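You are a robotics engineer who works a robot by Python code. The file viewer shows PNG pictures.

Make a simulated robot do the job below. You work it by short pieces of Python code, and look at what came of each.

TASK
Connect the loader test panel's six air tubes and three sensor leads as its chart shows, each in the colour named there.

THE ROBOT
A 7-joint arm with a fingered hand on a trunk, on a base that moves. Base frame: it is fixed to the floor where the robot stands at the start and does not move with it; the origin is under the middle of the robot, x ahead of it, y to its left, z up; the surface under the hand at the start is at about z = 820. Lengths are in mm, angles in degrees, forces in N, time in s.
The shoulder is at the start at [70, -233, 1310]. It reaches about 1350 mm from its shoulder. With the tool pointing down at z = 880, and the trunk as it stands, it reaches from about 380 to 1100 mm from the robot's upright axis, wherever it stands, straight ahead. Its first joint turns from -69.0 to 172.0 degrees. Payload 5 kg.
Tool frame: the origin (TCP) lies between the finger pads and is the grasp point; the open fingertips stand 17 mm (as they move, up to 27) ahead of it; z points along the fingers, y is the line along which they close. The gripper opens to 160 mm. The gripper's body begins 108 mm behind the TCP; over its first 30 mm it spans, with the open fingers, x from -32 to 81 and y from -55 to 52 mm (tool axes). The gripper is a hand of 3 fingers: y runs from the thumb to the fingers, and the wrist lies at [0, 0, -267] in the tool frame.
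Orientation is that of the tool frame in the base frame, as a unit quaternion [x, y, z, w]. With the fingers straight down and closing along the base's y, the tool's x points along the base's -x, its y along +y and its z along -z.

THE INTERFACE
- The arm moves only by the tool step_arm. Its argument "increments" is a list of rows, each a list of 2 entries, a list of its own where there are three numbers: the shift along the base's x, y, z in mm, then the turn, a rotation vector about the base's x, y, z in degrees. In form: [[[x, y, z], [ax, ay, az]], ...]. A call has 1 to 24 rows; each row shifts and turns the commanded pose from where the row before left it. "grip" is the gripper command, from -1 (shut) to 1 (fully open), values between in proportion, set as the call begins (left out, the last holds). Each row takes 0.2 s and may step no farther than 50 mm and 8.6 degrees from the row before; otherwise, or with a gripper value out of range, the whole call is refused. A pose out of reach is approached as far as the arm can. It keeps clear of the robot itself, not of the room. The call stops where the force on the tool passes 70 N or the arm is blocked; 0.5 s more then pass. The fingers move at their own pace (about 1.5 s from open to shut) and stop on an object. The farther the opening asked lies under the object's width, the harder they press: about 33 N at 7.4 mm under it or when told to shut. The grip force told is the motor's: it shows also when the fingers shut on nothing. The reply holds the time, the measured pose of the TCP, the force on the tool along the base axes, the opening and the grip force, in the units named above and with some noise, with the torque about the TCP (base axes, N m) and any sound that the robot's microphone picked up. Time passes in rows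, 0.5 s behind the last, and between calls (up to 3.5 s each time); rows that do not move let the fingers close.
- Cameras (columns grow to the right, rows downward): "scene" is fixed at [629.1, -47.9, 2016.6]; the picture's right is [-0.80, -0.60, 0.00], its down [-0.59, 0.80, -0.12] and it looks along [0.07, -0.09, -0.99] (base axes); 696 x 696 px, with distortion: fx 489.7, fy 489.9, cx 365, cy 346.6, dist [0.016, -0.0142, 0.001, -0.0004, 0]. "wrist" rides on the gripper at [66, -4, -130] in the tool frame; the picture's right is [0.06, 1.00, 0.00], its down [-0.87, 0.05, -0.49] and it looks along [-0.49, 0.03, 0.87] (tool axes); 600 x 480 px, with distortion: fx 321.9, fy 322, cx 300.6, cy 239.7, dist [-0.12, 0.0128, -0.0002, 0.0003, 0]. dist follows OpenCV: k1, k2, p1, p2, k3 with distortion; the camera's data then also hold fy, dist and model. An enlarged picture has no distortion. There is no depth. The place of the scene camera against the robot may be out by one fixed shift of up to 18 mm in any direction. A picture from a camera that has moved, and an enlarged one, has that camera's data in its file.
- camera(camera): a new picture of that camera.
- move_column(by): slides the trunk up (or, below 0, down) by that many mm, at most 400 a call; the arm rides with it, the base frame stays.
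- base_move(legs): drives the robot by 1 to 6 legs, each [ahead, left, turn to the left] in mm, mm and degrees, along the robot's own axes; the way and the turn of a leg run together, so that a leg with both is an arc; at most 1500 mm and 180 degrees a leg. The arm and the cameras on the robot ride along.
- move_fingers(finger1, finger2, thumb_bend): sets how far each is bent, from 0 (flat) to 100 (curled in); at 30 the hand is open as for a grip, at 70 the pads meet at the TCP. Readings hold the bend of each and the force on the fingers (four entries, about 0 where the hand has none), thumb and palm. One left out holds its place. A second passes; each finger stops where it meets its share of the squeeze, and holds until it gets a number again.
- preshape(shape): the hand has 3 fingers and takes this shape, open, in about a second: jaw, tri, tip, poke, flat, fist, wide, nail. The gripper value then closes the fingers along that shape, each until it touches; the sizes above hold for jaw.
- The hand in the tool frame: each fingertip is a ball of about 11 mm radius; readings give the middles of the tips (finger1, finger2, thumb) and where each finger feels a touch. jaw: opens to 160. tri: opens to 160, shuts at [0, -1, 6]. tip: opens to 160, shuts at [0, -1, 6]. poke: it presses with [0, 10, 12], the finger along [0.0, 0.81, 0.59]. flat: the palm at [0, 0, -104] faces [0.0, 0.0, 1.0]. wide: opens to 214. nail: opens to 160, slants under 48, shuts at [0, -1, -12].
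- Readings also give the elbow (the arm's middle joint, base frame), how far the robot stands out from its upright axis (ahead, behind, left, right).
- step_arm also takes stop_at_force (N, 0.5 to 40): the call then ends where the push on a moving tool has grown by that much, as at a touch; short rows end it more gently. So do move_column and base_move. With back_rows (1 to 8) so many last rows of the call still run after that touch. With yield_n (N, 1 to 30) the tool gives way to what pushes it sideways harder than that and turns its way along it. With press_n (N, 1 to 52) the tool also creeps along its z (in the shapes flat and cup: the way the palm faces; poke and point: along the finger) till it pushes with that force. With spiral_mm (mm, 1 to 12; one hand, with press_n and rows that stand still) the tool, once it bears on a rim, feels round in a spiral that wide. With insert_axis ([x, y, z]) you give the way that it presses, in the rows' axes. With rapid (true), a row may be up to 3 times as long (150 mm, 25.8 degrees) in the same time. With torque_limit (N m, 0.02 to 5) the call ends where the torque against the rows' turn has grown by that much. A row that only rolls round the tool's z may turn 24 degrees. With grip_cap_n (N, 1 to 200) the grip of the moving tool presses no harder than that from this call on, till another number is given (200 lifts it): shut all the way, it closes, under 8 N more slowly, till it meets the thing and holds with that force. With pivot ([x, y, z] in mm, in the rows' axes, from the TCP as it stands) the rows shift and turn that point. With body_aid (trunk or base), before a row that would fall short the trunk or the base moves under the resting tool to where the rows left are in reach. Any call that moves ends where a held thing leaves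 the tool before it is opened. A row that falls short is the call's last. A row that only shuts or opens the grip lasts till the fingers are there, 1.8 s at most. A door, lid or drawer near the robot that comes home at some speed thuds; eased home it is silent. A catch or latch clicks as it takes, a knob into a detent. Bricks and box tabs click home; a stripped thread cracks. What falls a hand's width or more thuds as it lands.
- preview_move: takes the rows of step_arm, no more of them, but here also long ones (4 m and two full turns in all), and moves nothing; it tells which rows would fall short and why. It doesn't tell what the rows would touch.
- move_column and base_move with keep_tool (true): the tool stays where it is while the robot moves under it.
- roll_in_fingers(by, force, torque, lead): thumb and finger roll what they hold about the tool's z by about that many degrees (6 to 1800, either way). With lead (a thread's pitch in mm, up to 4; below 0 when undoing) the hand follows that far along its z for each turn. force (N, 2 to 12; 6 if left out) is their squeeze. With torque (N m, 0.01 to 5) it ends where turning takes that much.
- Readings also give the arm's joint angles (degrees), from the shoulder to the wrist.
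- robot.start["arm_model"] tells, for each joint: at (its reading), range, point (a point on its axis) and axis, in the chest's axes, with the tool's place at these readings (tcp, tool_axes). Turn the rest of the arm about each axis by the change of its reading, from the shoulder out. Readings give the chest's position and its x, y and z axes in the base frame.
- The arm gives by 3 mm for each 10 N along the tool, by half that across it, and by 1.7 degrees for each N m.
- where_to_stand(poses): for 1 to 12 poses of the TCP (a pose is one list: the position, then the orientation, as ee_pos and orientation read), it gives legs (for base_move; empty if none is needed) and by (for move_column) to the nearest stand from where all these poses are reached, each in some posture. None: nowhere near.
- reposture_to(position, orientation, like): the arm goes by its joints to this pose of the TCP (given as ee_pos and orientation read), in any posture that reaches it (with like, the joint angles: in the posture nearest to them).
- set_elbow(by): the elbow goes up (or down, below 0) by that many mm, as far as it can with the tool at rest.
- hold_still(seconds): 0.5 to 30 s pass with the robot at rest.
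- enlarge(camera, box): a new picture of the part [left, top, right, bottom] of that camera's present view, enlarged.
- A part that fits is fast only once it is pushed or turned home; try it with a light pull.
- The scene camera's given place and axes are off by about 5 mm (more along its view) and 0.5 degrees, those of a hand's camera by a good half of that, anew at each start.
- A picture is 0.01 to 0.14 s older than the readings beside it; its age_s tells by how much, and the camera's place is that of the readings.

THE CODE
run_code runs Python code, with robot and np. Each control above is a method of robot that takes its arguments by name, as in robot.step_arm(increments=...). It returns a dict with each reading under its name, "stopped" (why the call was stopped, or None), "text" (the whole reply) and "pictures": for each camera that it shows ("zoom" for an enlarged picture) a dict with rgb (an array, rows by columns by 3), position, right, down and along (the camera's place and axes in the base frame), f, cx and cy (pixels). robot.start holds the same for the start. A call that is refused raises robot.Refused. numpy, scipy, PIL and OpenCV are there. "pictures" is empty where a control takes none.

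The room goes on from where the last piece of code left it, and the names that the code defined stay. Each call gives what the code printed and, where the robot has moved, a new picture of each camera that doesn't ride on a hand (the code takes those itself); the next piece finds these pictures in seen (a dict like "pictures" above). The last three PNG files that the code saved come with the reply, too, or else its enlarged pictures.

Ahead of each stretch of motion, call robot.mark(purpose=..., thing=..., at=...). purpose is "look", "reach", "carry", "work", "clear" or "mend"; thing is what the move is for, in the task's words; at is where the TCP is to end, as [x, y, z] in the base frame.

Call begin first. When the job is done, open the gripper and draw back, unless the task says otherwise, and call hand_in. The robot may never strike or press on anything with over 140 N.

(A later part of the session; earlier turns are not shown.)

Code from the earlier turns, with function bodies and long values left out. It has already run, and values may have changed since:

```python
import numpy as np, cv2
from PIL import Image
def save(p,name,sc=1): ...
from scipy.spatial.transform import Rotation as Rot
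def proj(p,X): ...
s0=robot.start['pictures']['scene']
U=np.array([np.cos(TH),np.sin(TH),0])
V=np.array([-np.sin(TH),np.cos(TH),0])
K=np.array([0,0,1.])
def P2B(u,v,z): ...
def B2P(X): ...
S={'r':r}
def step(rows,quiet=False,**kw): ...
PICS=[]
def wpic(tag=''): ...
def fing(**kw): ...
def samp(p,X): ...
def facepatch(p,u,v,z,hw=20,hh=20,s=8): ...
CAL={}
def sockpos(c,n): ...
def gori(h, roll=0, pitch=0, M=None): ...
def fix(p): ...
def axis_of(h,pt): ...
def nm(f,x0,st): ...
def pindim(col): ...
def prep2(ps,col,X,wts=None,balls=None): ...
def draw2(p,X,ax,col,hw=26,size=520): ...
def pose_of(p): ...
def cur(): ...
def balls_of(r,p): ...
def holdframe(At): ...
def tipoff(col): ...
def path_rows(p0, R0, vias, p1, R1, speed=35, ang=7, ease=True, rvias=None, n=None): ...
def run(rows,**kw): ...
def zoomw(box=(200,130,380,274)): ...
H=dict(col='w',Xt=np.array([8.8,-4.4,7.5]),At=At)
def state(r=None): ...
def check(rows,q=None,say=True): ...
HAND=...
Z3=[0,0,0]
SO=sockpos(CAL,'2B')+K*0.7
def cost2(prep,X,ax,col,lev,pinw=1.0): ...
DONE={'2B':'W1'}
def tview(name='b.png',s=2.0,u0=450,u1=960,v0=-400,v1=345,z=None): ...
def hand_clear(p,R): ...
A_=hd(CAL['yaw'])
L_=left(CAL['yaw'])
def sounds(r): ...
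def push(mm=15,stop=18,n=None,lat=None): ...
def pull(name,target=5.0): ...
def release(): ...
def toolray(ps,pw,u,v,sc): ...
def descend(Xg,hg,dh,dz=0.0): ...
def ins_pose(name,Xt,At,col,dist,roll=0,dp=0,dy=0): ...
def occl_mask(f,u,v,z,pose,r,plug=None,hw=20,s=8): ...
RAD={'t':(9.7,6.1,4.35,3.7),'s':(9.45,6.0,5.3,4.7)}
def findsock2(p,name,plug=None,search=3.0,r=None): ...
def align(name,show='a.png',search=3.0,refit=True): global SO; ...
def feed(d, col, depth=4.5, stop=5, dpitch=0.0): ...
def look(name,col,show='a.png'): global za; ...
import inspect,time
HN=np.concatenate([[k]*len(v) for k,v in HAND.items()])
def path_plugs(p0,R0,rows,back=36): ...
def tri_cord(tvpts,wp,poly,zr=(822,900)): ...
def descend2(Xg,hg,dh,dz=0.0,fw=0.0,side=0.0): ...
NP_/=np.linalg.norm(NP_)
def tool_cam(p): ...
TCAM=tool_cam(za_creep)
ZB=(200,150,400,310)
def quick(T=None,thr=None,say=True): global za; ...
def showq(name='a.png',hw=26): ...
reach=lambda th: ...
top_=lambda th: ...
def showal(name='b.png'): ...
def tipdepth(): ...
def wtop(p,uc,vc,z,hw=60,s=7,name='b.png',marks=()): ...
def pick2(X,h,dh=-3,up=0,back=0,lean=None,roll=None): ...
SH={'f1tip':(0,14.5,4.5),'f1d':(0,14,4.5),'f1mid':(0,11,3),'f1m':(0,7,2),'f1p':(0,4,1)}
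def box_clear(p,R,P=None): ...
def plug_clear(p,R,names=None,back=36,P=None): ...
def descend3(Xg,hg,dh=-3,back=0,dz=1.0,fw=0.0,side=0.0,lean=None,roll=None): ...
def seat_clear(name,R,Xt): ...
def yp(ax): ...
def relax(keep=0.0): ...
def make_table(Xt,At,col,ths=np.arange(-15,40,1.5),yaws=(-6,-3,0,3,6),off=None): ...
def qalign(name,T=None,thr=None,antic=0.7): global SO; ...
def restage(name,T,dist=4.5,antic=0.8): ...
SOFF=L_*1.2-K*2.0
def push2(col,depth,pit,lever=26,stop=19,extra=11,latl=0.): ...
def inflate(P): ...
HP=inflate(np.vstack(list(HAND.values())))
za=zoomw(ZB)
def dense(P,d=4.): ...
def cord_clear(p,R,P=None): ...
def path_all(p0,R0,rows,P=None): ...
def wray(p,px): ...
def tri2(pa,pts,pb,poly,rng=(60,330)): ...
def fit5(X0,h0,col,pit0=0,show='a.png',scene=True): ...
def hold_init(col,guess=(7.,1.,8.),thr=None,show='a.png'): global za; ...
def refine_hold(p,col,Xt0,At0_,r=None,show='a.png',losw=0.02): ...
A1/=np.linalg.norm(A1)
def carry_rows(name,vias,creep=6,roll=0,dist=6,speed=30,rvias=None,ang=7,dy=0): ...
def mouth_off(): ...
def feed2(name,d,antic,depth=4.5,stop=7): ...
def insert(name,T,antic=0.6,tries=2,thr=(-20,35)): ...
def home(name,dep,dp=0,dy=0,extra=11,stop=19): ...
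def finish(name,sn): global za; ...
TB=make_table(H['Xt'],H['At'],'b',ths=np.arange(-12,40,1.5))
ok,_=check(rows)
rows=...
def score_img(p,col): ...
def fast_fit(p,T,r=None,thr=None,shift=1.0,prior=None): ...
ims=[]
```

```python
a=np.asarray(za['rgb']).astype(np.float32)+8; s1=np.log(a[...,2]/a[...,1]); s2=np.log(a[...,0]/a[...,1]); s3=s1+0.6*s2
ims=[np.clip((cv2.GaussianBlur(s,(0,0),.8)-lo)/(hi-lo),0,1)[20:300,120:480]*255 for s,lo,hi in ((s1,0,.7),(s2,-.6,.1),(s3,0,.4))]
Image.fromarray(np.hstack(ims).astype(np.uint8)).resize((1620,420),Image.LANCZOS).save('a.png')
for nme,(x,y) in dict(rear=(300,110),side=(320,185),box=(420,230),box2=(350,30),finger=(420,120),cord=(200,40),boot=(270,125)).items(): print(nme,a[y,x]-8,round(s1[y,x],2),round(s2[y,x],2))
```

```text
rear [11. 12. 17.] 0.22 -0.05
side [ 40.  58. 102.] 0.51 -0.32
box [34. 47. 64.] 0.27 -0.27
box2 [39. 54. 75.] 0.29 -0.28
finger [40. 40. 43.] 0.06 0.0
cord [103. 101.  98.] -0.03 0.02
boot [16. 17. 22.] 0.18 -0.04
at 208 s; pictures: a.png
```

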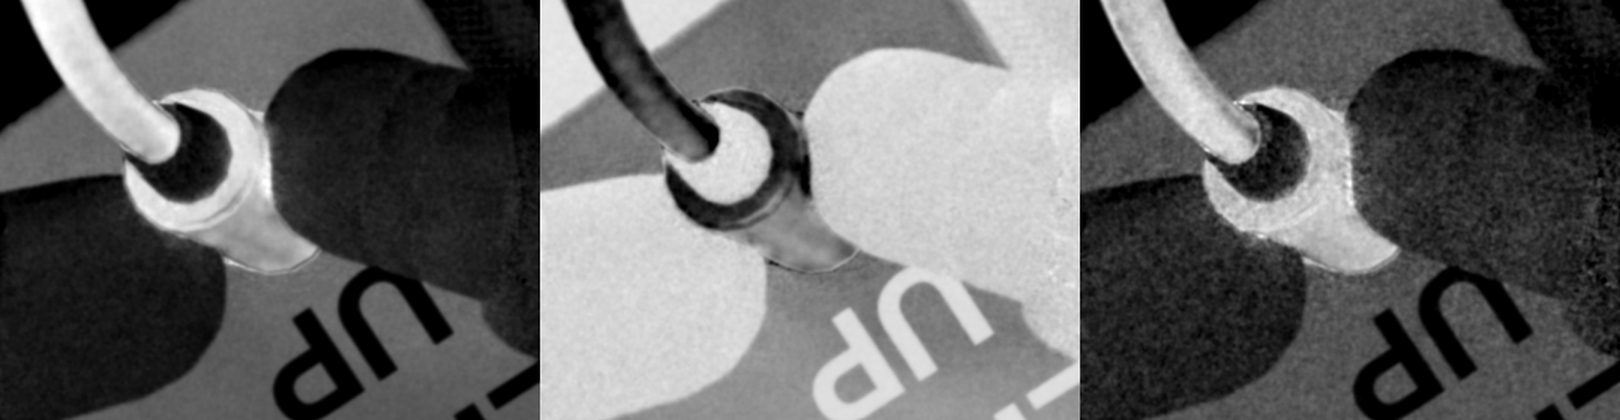

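```python
def score_img(p,col):
    a=np.asarray(p['rgb']).astype(np.float32)+8
    if col=='w': return np.log(a.min(2))
    if col=='y': return np.log((a[...,0]+a[...,1])/2/a[...,2])*0.8
    if col=='b':
        s=cv2.GaussianBlur(np.log(a[...,2]/a[...,1])+0.6*np.log(a[...,0]/a[...,1]),(0,0),.7); return np.clip(s,.12,.28)*4
src=inspect.getsource(fast_fit).replace("gs+(0.5*gl if col!='w' else 0)","gs+(0.5*gl if col=='y' else 0)"); 
import linecache
def redefine(src,tag):
    linecache.cache[tag]=(len(src),None,src.splitlines(True),tag); exec(compile(src,tag,'exec'),globals())
redefine(src,'ff3')
ims=[]
for z in (S['al0'][0],za):
    t1=time.time(); o=fast_fit(z,TB,thr=(-12,35),shift=3.0); print(o,TB['last'],round(time.time()-t1,2)); t,R=pose_of(z)
    ims.append(draw2(fix(z),t+R.apply(o[0]),R.apply(o[1]),'b',hw=24,size=640)); print(yp(R.apply(o[1])),B2P(t+R.apply(o[0]+26*o[1])-sockpos(CAL,'UP')))
Image.fromarray(np.hstack(ims)).save('a.png')
```

```text
(array([ 8.15, -4.83,  7.83]), array([-0.54,  0.29,  0.79]), array([ 2.94, -2.31]), -0.17294219237253736) (array([ 2.94, -2.31]), array([-5.74, -2.47])) 0.29
[ 1.   10.23] [-6.67  2.4   5.54]
(array([ 8.47, -4.61,  7.88]), array([-0.55,  0.34,  0.76]), array([5.36, 0.12]), -0.18608291950338024) (array([5.36, 0.12]), array([-6.1 , -5.31])) 0.18
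[ 2.04 17.58] [-0.73  2.84  8.46]
at 208 s; pictures: a.png
```

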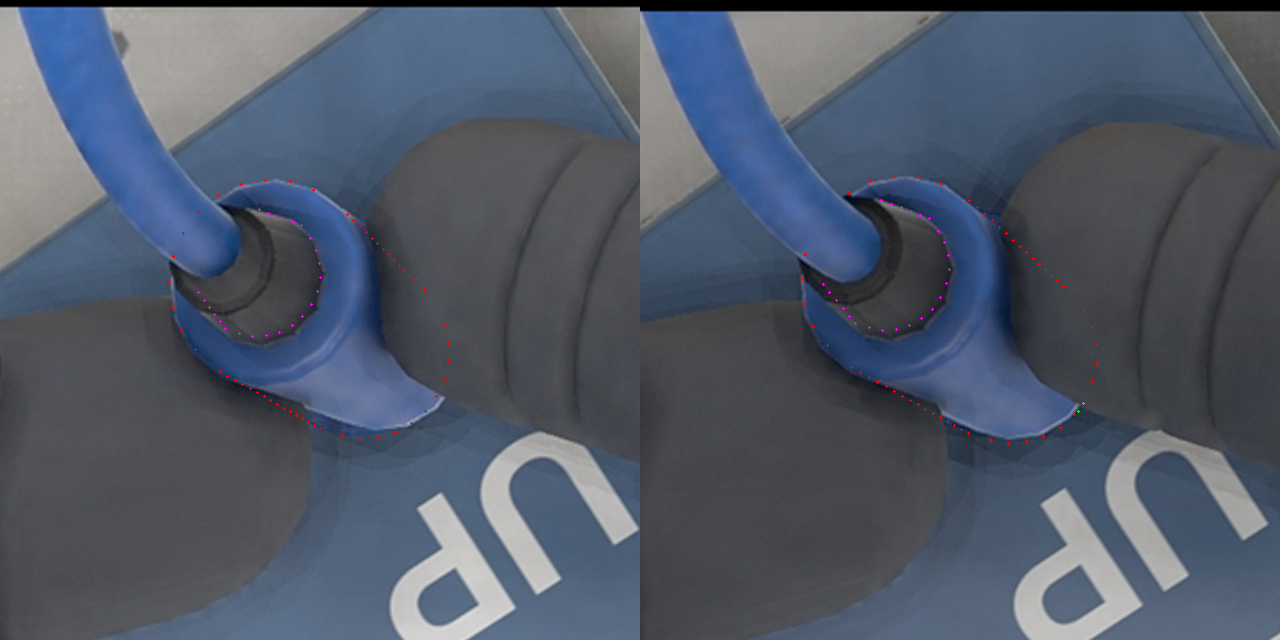

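```python
PARTS=sorted(set(HN)); PIDX={k:np.where(HN==k)[0][::3] for k in PARTS if k not in('cam','lug')}
def hand_pts(r):
    y=r['fingertips'][0][1]; w=np.clip((y-6)/14.5,0,1.2); P=np.vstack(list(HAND.values())); Po=np.vstack([v+np.array(SH.get(k,(0,0,0))) for k,v in HAND.items()])
    P=P+(Po-P)*w; dy=r['fingertips'][2][1]+19
    for k,a in (('thtip',1),('thd',1),('thmid',.7),('thm',.4)): P[HN==k,1]+=dy*a
    return P
def facefeat(p,name,r,hw=44,z0=11,z1=54,s=4):
    f=fix(p); so=B2P(sockpos(CAL,name)); t,R=pose_of(p); vv,zz=np.meshgrid(so[1]+hw-np.arange(2*hw*s)/s,so[2]+z1-np.arange((z1-z0)*s)/s)
    X=so[0]*U+vv[...,None]*V+zz[...,None]*K; q=proj(f,X.reshape(-1,3)).astype(np.float32).reshape(X.shape[:2]+(2,)); rgb=np.asarray(p['rgb'])
    im=cv2.remap(rgb,q[...,0],q[...,1],cv2.INTER_LINEAR); m=((q[...,0]>2)&(q[...,0]<rgb.shape[1]-3)&(q[...,1]>2)&(q[...,1]<rgb.shape[0]-3)).astype(np.uint8)
    o=f['position']; P=t+R.apply(hand_pts(r)); d=P-o; k=(so[0]-o@U)/np.maximum(d@U,5); Q=o+d*k[:,None]; xy=np.clip(np.stack([(so[1]+hw-Q@V)*s,(so[2]+z1-Q[:,2])*s],1),-3000,3000).astype(np.int32)
    for k,i in PIDX.items():
        if k!='palm': cv2.fillConvexPoly(m,cv2.convexHull(xy[i]),0)
    m=cv2.erode(m,np.ones((11,11),np.uint8)).astype(np.float32)
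    g=np.log(im.astype(np.float32).mean(2)+10); g=cv2.GaussianBlur(g,(0,0),1.3)-cv2.GaussianBlur(g*m,(0,0),7)/np.maximum(cv2.GaussianBlur(m,(0,0),7),.05)
    return g*m,m,im
REF={}
def set_ref(p,name,r):
    Xs,q,_=findsock2(p,name,None,4.0,r=r); g,m,im=facefeat(p,name,r); REF.setdefault(name,[]).append((g,m,Xs,im)); print(name,'ref socket off',B2P(Xs-sockpos(CAL,name)),'q',round(q,2),'seen',round(float(m.mean()),2)); return im*(.5+.5*m[...,None])
def by_text(p,name,r=None,n=22):
    g,m,im=facefeat(p,name,r or S['r']); best=None
    for gr,mr,Xs,_ in REF.get(name,[]):
        pad=lambda a:cv2.copyMakeBorder(a,n,n,n,n,cv2.BORDER_CONSTANT,value=0); cc=lambda a,b:cv2.matchTemplate(pad(a),b,cv2.TM_CCORR)
        num=cc(g,gr); c=num/np.sqrt(np.maximum(cc(g*g,mr)*cc(m,gr*gr),1e-6)+25.); i,j=np.unravel_index(c.argmax(),c.shape)
        if 0<i<2*n and 0<j<2*n:
            sub=lambda a,b,d:(a-d)/(2*(a-2*b+d)); di=i-n+sub(c[i-1,j],c[i,j],c[i+1,j]); dj=j-n+sub(c[i,j-1],c[i,j],c[i,j+1])
            if best is None or c[i,j]>best[1]: best=(Xs-V*dj/4-K*di/4,float(c[i,j]))
    return best or (None,0.)
pg_=[p for p in PICS if p.get('tag')=='gs'][-1]; rg=dict(fingertips=[[14.9,20.7,5.9],[-14.9,-25.5,-52.4],[-.2,-20.8,-3]])
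pd=[p for p in PICS if p.get('tag')=='drop'][-1]; rd=dict(fingertips=[[15,-3.6,-2.4],[-15.2,-24.8,-53.4],[0,-13.3,-2.6]])
ims=[set_ref(pg_,'UP',rg)]
for z in (S['al0'][0],za):
    t1=time.time(); Xs,c=by_text(z,'UP'); print(None if Xs is None else B2P(Xs-sockpos(CAL,'UP')),c,time.time()-t1); g,m,im=facefeat(z,'UP',S['r']); ims.append(im*(.5+.5*m[...,None]))
Image.fromarray(np.vstack(ims).astype(np.uint8)).resize((704,1032)).save('a.png')
save(pg_,'b.png',1.5); Image.fromarray(findsock2(pg_,'UP',None,4.0,r=rg)[2]).save('c.png')
```

```text
UP ref socket off [ 0.   -0.11 -1.53] q 0.7 seen 0.56
[ 0.    0.82 -1.87] 0.805533766746521 0.08269977569580078
[ 0.    0.06 -1.08] 0.8030080795288086 0.03232216835021973
at 208 s; pictures: a.png, b.png, c.png
```

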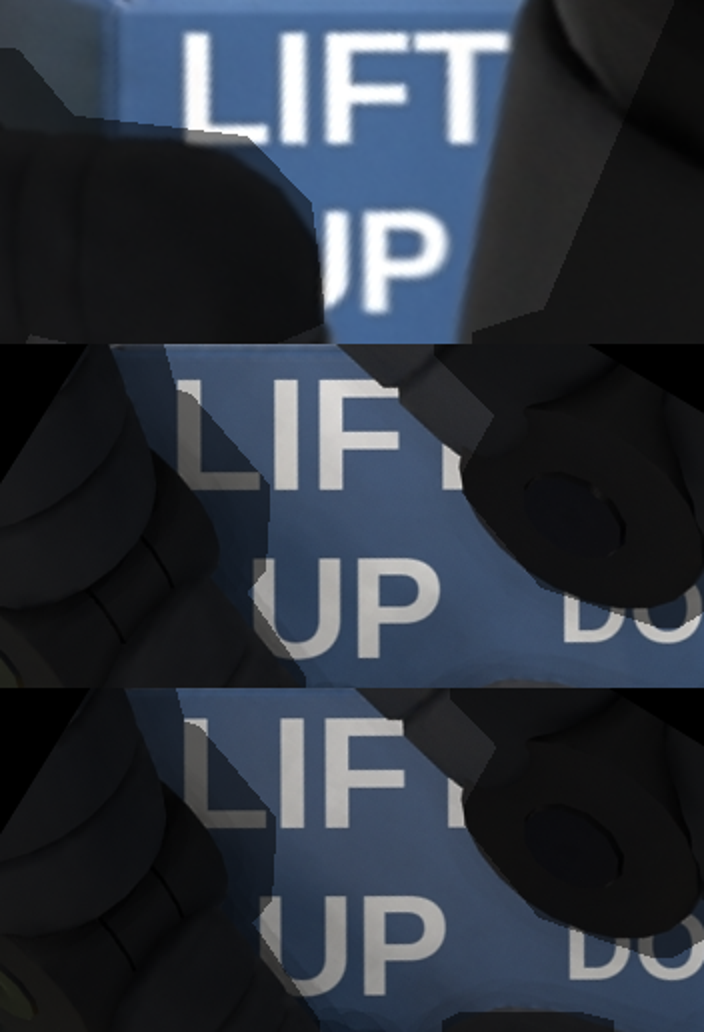

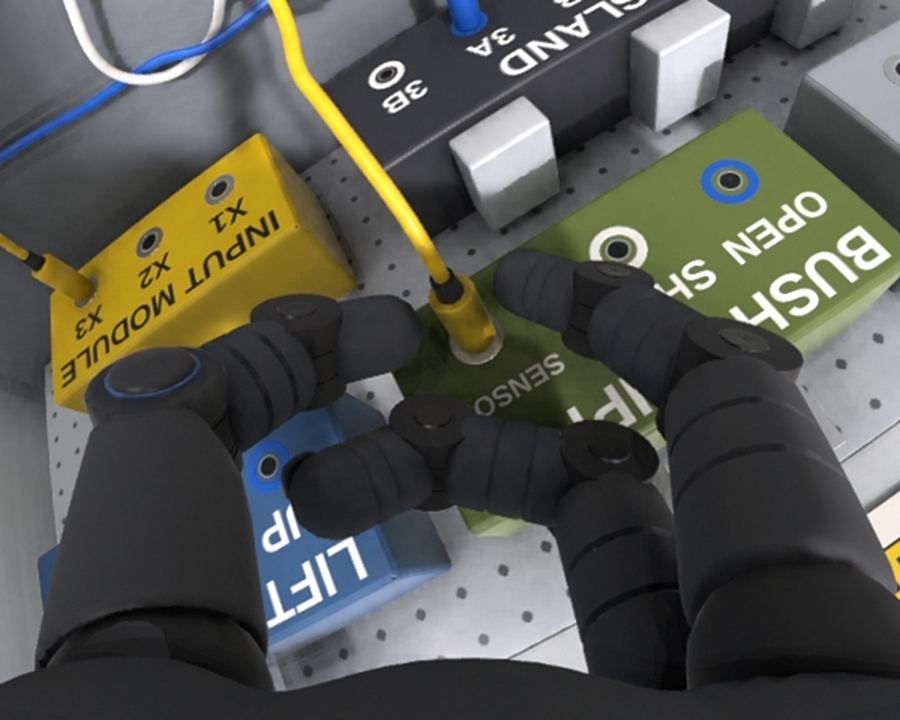

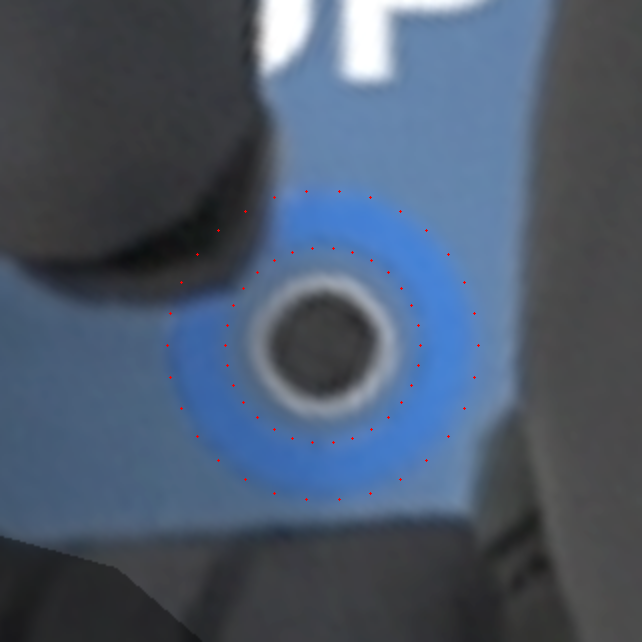

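```python
def quick(T=None,thr=None,say=True,shift=1.5):
    global za
    T=T or TB; za=zoomw(ZB); Xt,At,tt,c=fast_fit(za,T,thr=thr,shift=shift); t,R=pose_of(za); T['s0']=T['last'][1]
    H.update(Xt=Xt,At=At,X=t+R.apply(Xt),ax=R.apply(At)); ax=H['ax']
    if say: print('quick: Xt',Xt,'th',tt,'cost',round(c,2),'yaw,pitch',yp(ax).round(1))
    return t,R,H['X'],ax
def near(T,lo=6,hi=14):
    th=T['last'][0][0] if 'last' in T else 0.; return (th-lo,th+hi)
def qalign(name,T=None,thr=None,antic=0.7):
    global SO
    t,R,X,ax=quick(T,near(T)); s=sockpos(CAL,name); Xs,c=by_text(za,name); src='text'
    if c<.55:
        Xs,c,im=findsock2(za,name,(X,ax,H['col']),3.75); src='ring'
        if c<0.4: Xs=None
    S['sure']=Xs is not None; SO=Xs if Xs is not None else s+SOFF
    d=SO-(X+ax*tipoff(H['col'])); print('socket by',src,round(c,2),'off',B2P(SO-s),'socket-tip',np.round([d@A_,d@L_,d[2]],2))
    S['al']=(za,X,ax,SO,name); return d-K*antic
def alpic(al,size=420):
    z,X,ax,so,name=al; im=facepatch(fix(z),*B2P(so),hw=20,hh=20,s=8); im=cv2.resize((255*(im/255.)**.7).astype(np.uint8),(size,size))
    for rr in RAD['s' if name in('X1','X2','X3','SS','GS','LS') else 't'][::3]:
        for a in np.linspace(0,6.28,30): cv2.circle(im,(int(size/2+rr*size/40*np.cos(a)),int(size/2+rr*size/40*np.sin(a))),1,(255,0,0),-1)
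    return np.hstack([draw2(fix(z),X,ax,H['col'],hw=26,size=size),im])
def finish(name,sn):
    global za
    print('snap',sn)
    if sn: pull(name,target=8)
    za=zoomw(ZB); last=cv2.resize((255*(np.asarray(za['rgb'])/255.)**.7).astype(np.uint8),(1052,840))[:,226:826]
    Image.fromarray(np.hstack([np.vstack([alpic(S['al0']),alpic(S['al'])]),last])).save('a.png'); state()
def restage(name,T,dist=5,antic=0.5):
    d=qalign(name,T,antic=antic)-A_*dist; t,R=pose_of(za); X,ax=H['X'],H['ax']; yaw,pit=yp(ax); dp=pit+1
    while dp>-3 and seat_clear(name,Rot.from_rotvec(L_*np.radians(dp))*R,H['Xt'])<3.5: dp-=1
    tip=X+ax*tipoff(H['col']); al=d@A_; lat=d-A_*al; rv=L_*dp-K*yaw; n=max(2,int(np.ceil(np.linalg.norm(rv)/6.5)))
    print('restage',np.round([al,lat@L_,lat[2]],1),'dp',round(dp,1))
    return step([[(A_*al*.8).tolist(),Z3]]+[[((A_*al*.2+lat)/n).tolist(),(rv/n).tolist()]]*n,pivot=(tip-t).tolist())
src=inspect.getsource(insert).replace("or (k==0 and d@A_<1):","or (k==0 and d@A_<1) or not S['sure']:"); redefine(src,'ins2')
TB['s0']=TB['last'][1]
r=restage('UP',TB); state()
sn=insert('UP',TB,antic=0.3); finish('UP',sn)
```

```text
quick: Xt [ 8.47 -4.6   7.88] th [5.54 0.14] cost -0.19 yaw,pitch [ 2.  17.8]
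socket by text 0.8 off [ 0.    0.06 -1.08] socket-tip [ 0.74 -2.77 -9.62]
restage [ -4.3  -2.8 -10.1] dp 18.8
t 209.4 P [ 879.71 -166.26 1035.9 ] F(uvz) [-0.15  0.79 -0.8 ] M [0.03, -0.04, -0.02] open 13.9 gf 15.4 J [6.2, 114.5, -115.6, 107.7, 41.3, -37.0, 100.5] stop: None
J [6.2, 114.5, -115.6, 107.7, 41.3, -37.0, 100.5] elbow [ 603.  -77. 1698.] cl 111 P [ 879.71 -166.26 1035.9 ] base [-137.4, 61.5, 63.1] ff [15.2, 0.1, 0.0, 0.0, 15.7, 0.1] stop None []
quick: Xt [ 8.85 -4.23  8.04] th [4.99 1.95] cost -0.17 yaw,pitch [ 1.9 -0.8]
socket by text 0.79 off [ 0.    0.47 -2.  ] socket-tip [ 6.69 -1.44  0.29]
t 211.2 P [ 889.95 -166.49 1037.2 ] F(uvz) [-3.45 -0.04 -0.3 ] M [0.0, 0.0, 0.04] open 13.9 gf 16.6 J [6.4, 115.1, -114.3, 106.9, 37.9, -36.5, 103.2] stop: None
   hand down by -0.3 ff [16.2, 0.1, 0.0, 0.0, 16.2, 0.1] []
quick: Xt [ 7.27 -3.26  6.72] th [15.11  3.13] cost -0.18 yaw,pitch [-0.6  9.1]
socket by text 0.81 off [ 0.    1.25 -1.96] socket-tip [-4.83  0.   -7.71]
   axis at face (left,up) [0.05 6.94] depth 4.8
deep but off?
t 211.7 P [ 891.07 -165.72 1036.4 ] F(uvz) [-0.01 -0.32  0.7 ] M [-0.03, 0.01, -0.02] open 13.9 gf 15.7 J [6.4, 115.0, -114.4, 107.0, 38.1, -36.7, 103.1] stop: None
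snap None
J [6.4, 115.0, -114.4, 107.0, 38.1, -36.7, 103.1] elbow [ 600.  -77. 1702.] cl 118 P [ 891.07 -165.72 1036.4 ] base [-137.3, 61.5, 63.1] ff [15.1, 0.0, 0.1, 0.1, 15.8, 0.0] stop None []
at 212 s; pictures: scene, a.png
```

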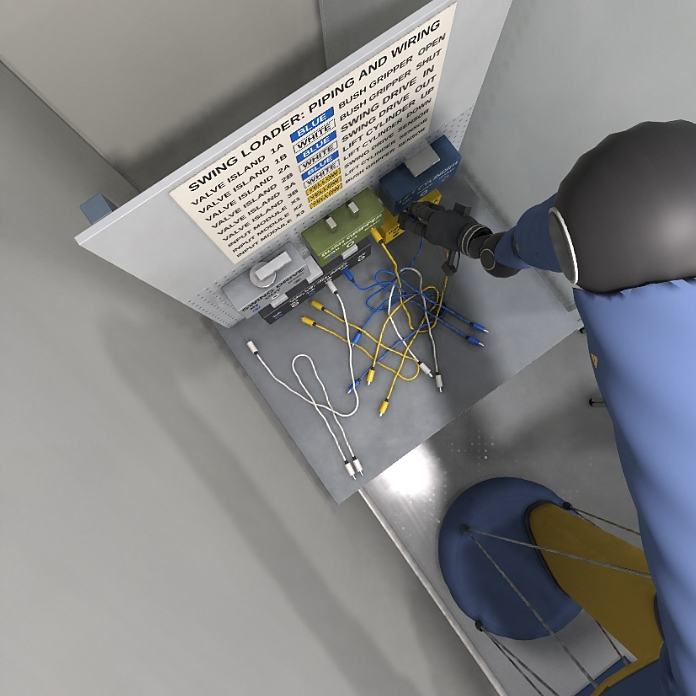

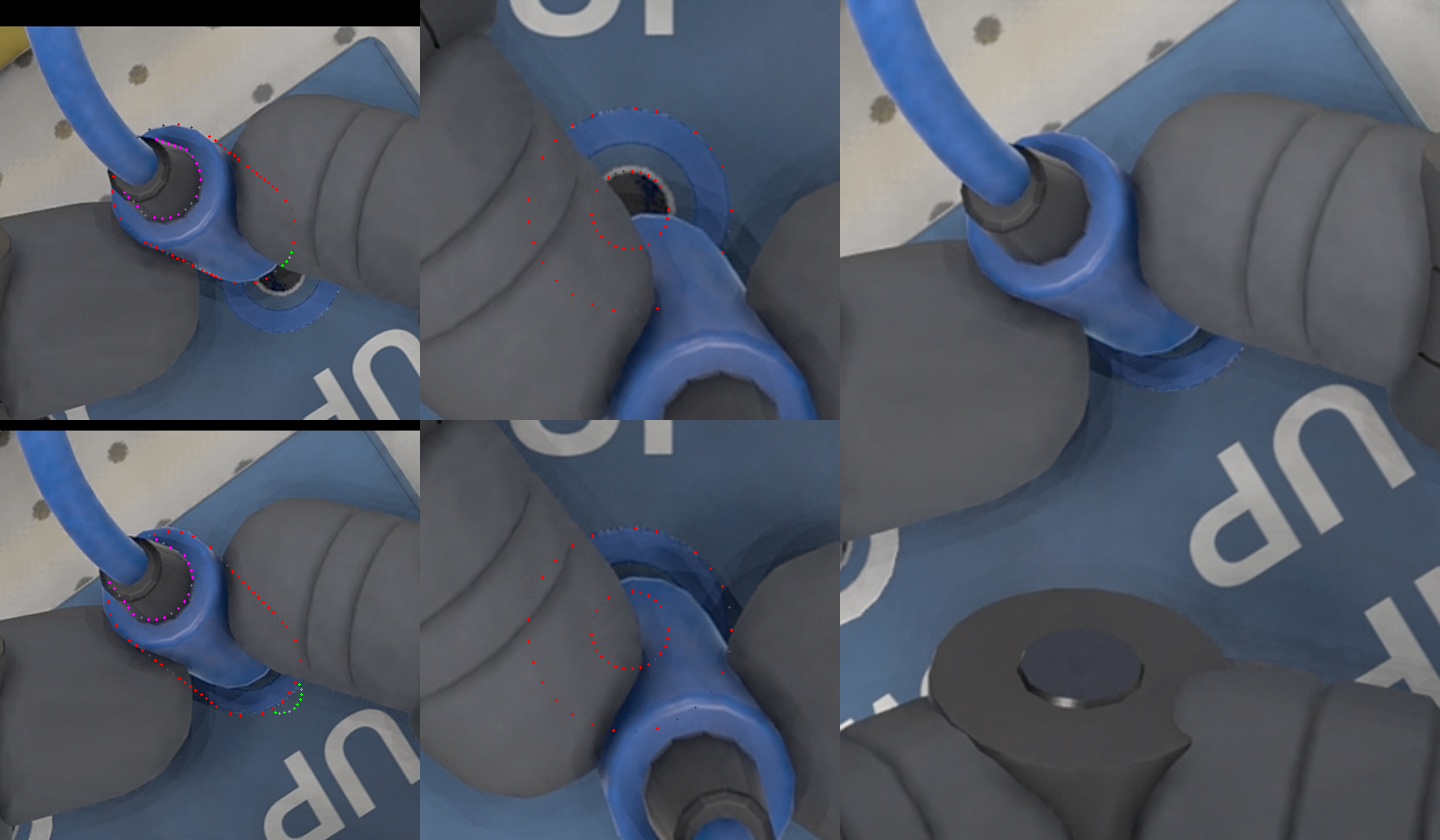

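```python
TB['s0']=np.zeros(2); quick(TB,thr=(2,9),shift=2.)
sn=home('UP',4.5); finish('UP',sn)
```

```text
quick: Xt [ 8.87 -4.07  7.96] th [7.35 2.66] cost -0.17 yaw,pitch [0.8 1.6]
t 213.8 P [ 901.36 -165.41 1036.9 ] F(uvz) [-19.     0.72   2.2 ] M [0.08, 0.16, 0.12] open 13.6 gf 22.0 J [6.5, 114.9, -113.8, 105.4, 36.4, -35.0, 104.6] stop: None
   pushed [8.8 1.3 0.3] ['heard: snap'] ff [21.9, 0.1, 0.0, 0.0, 21.7, 0.0] [15.1, 5.7, 0.9] [0.7, -17.7, -0.8]
snap True
pull 11.9 mm -> 2.8 N [] ff [15.8, 0.0, 0.0, 0.0, 16.9, 0.0] None
J [6.6, 114.9, -114.1, 106.2, 37.3, -36.2, 103.6] elbow [ 598.  -78. 1700.] cl 119 P [ 899.36 -166.04 1036.8 ] base [-137.2, 61.4, 63.1] ff [15.8, 0.0, 0.0, 0.0, 16.9, 0.0] stop None []
at 215 s; pictures: scene, c.png, a.png
```

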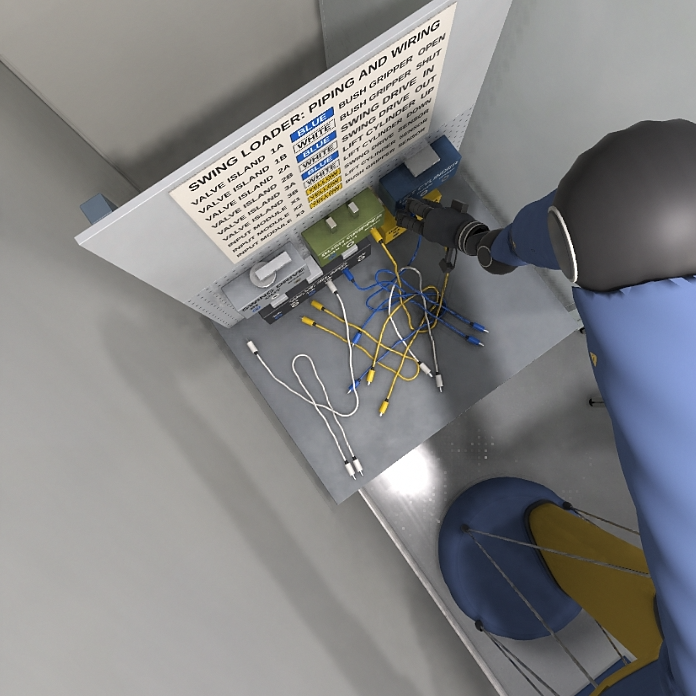

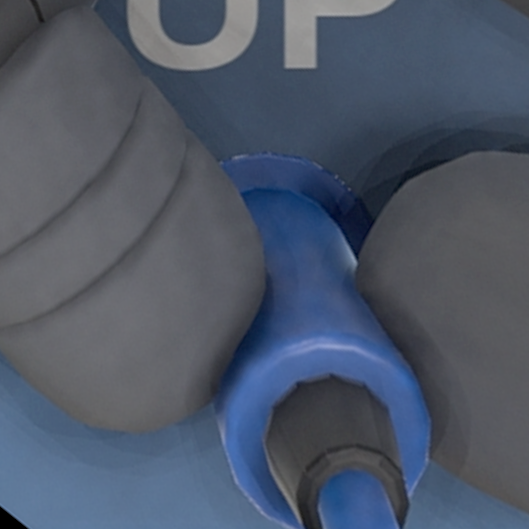

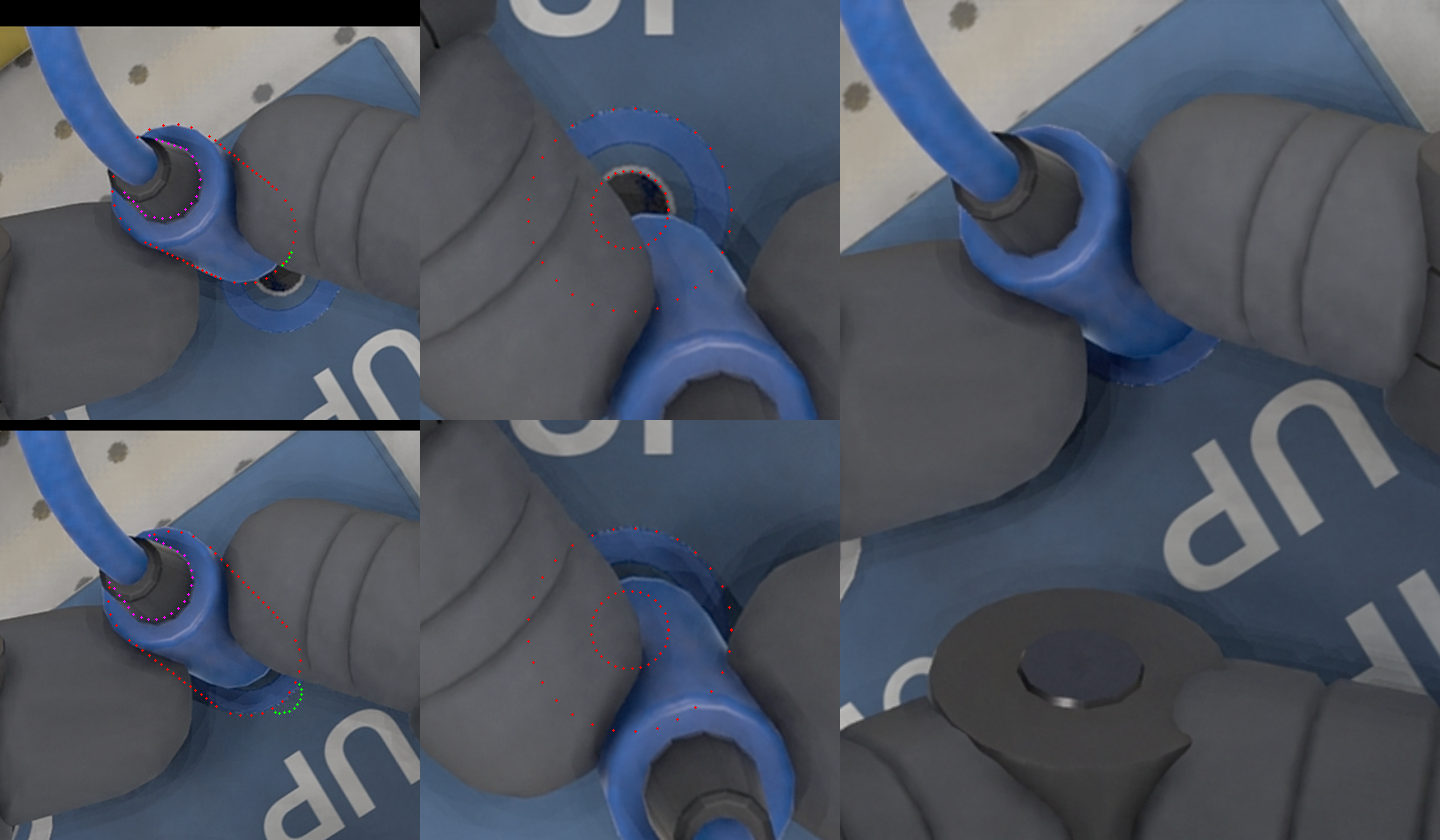

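```python
robot.mark(purpose='clear',thing='blue plug in LIFT CYLINDER UP',at=(cur()[0]-A_*20+K*30).tolist())
r=fing(finger1=65,thumb_bend=61); DONE['UP']='B3'
pu=wpic('up'); save(pu,'a.png',1.6); tview('b.png')
tag=lambda s:[p for p in PICS if p.get('tag')==s][-1]
ims=[]
for tg,nme,rr in (('y3a','2A',rg),('y3a','1B',rg),('drop','3B',rd),('drop','X1',rd),('drop','X2',rd),('b3','X1',rg),('drop','OPEN',rd),('drop','SHUT',rd)):
    ims.append(set_ref(tag(tg),nme,rr))
Image.fromarray(np.vstack([np.hstack(ims[:4]),np.hstack(ims[4:])]).astype(np.uint8)).save('c.png')
```

```text
t 216.4 bend [65.0, 100.0, 62.0] tips [[14.5, 21.4, 7.3], [-14.9, -25.5, -52.4], [-1.1, -22.9, -1.9]] ff [5.9, 0.0, 0.0, 0.1, 0.1, 0.1] gf 2.8 F(uvz) [-6.87 -0.17  2.8 ] stop None
2A ref socket off [ 0.    1.06 -0.92] q 1.07 seen 0.93
1B ref socket off [ 0.    1.53 -0.93] q 1.5 seen 0.45
3B ref socket off [-0.    0.66 -2.24] q 1.09 seen 1.0
X1 ref socket off [-0.    0.09 -2.45] q 0.66 seen 1.0
X2 ref socket off [ 0.   -0.18 -2.32] q 0.6 seen 0.97
X1 ref socket off [-0.    0.74 -0.38] q 1.06 seen 0.6
OPEN ref socket off [-0.    1.72 -1.8 ] q 1.0 seen 0.84
SHUT ref socket off [ 0.    1.32 -1.71] q 1.59 seen 0.43
at 216 s; pictures: scene, a.png, b.png, c.png
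```

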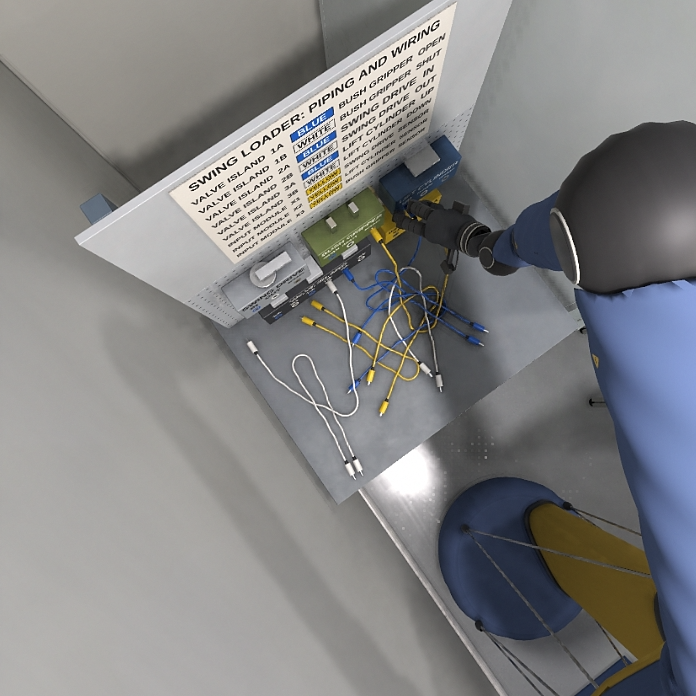

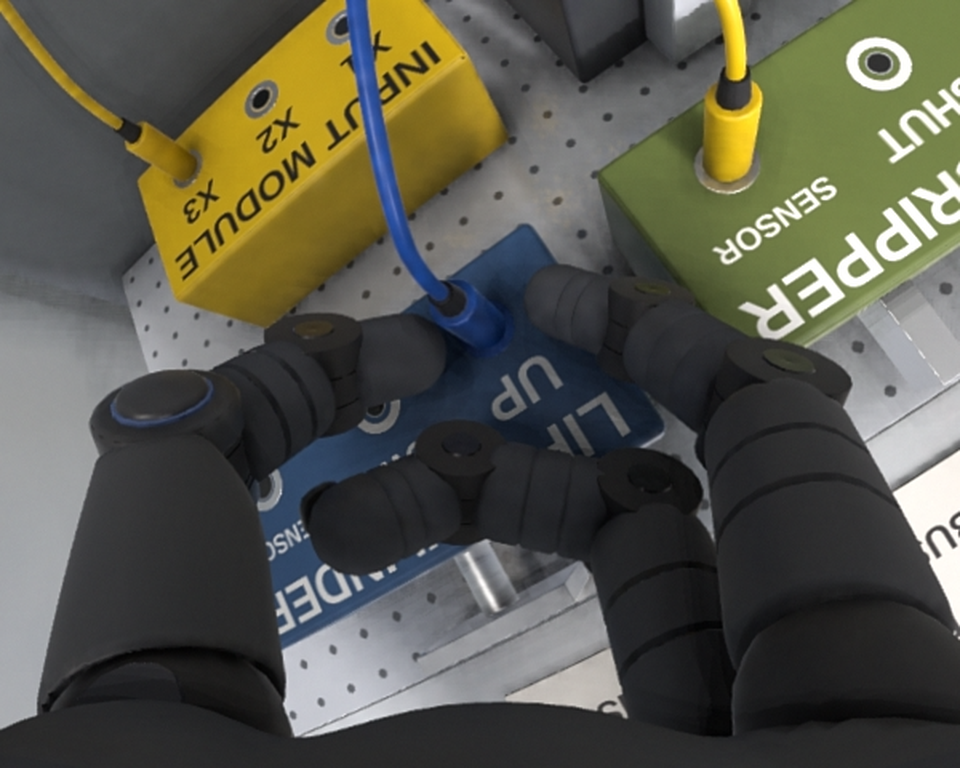

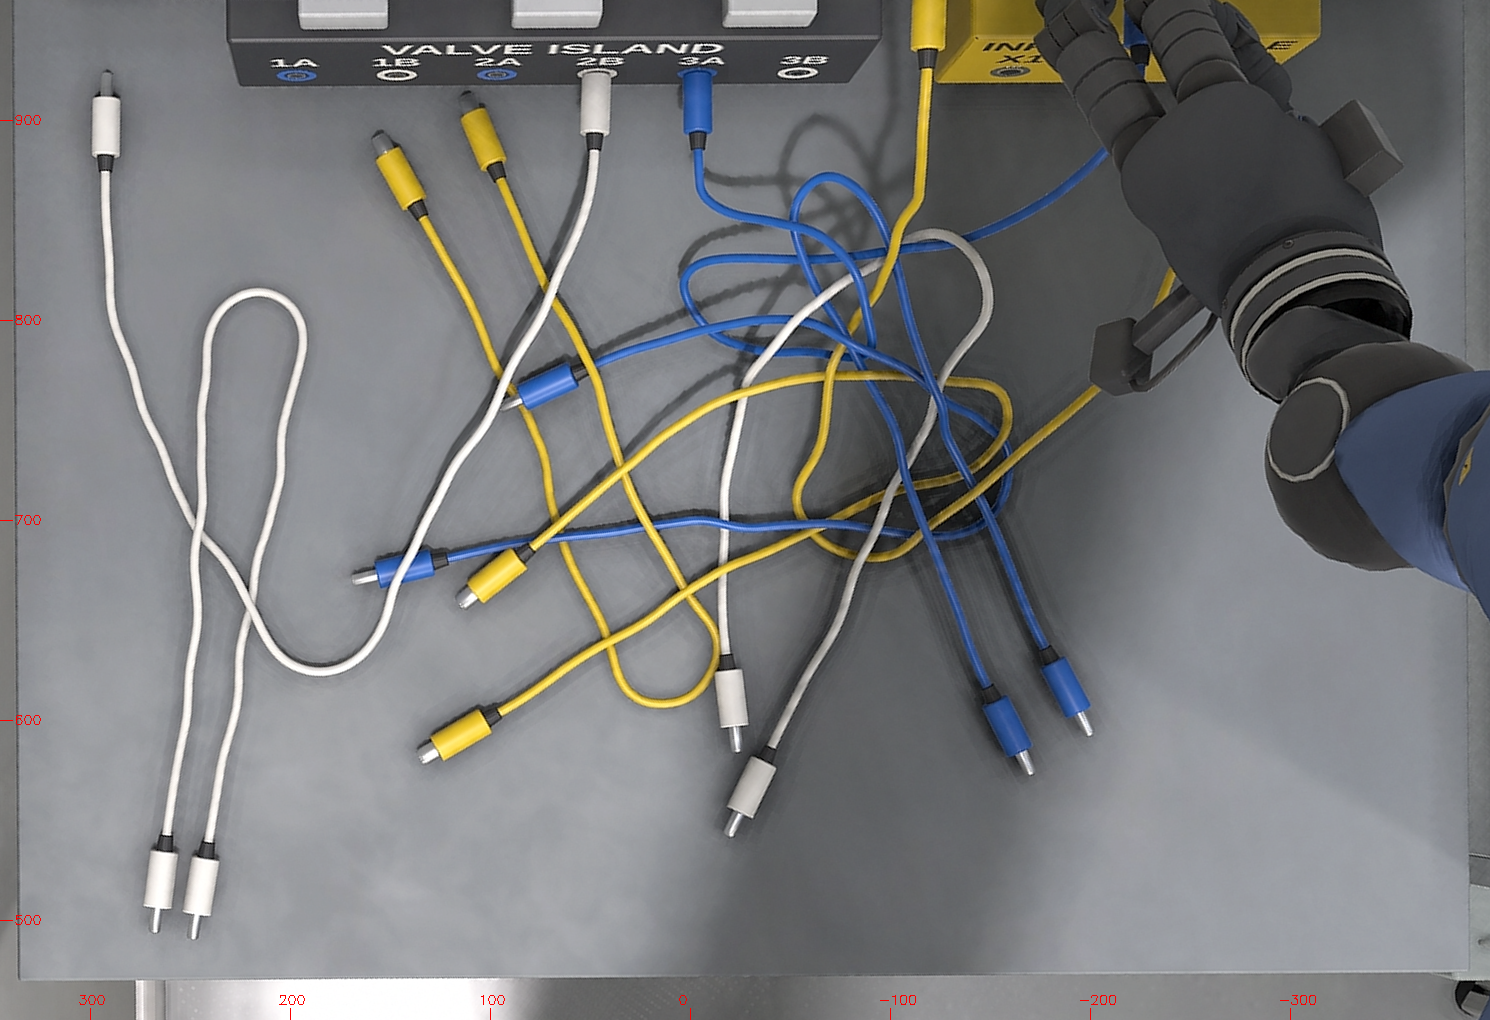

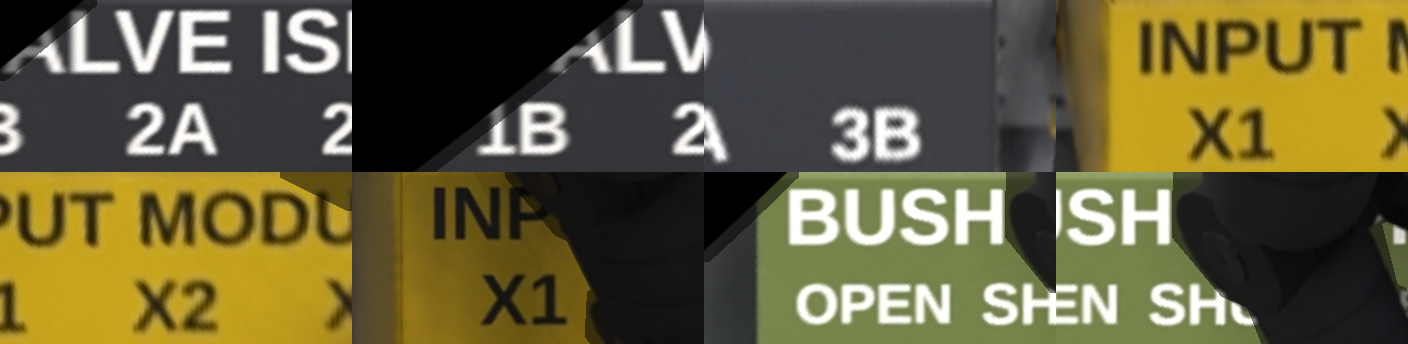

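```python
def tzoom(u0,u1,v0,v1,name,s=6,z=None):
    z=CAL['zt'] if z is None else z; vv,uu=np.meshgrid(np.arange(v1,v0,-1/s),np.arange(u1,u0,-1/s)); X=uu[...,None]*U+vv[...,None]*V+z*K
    q=proj(fix(s0),np.array([P2B(u,v,z) for u in (u0,u1) for v in (v0,v1)])); c=(q.min(0)+q.max(0))/2; hw=max((q.max(0)-q.min(0)).max()/2+3,58)
    p=fix(robot.enlarge(camera='scene',box=[int(c[0]-hw),int(c[1]-hw),int(c[0]+hw),int(c[1]+hw)])['pictures']['zoom']); im=(255*(samp(p,X)/255.)**.8).astype(np.uint8)
    if name: Image.fromarray(im).save(name)
    return im
tzoom(745,885,-160,10,'a.png',s=8); tzoom(660,800,-170,0,'b.png',s=8); tzoom(630,800,-30,130,'c.png',s=6);
```

```text
at 216 s; pictures: a.png, b.png, c.png
```

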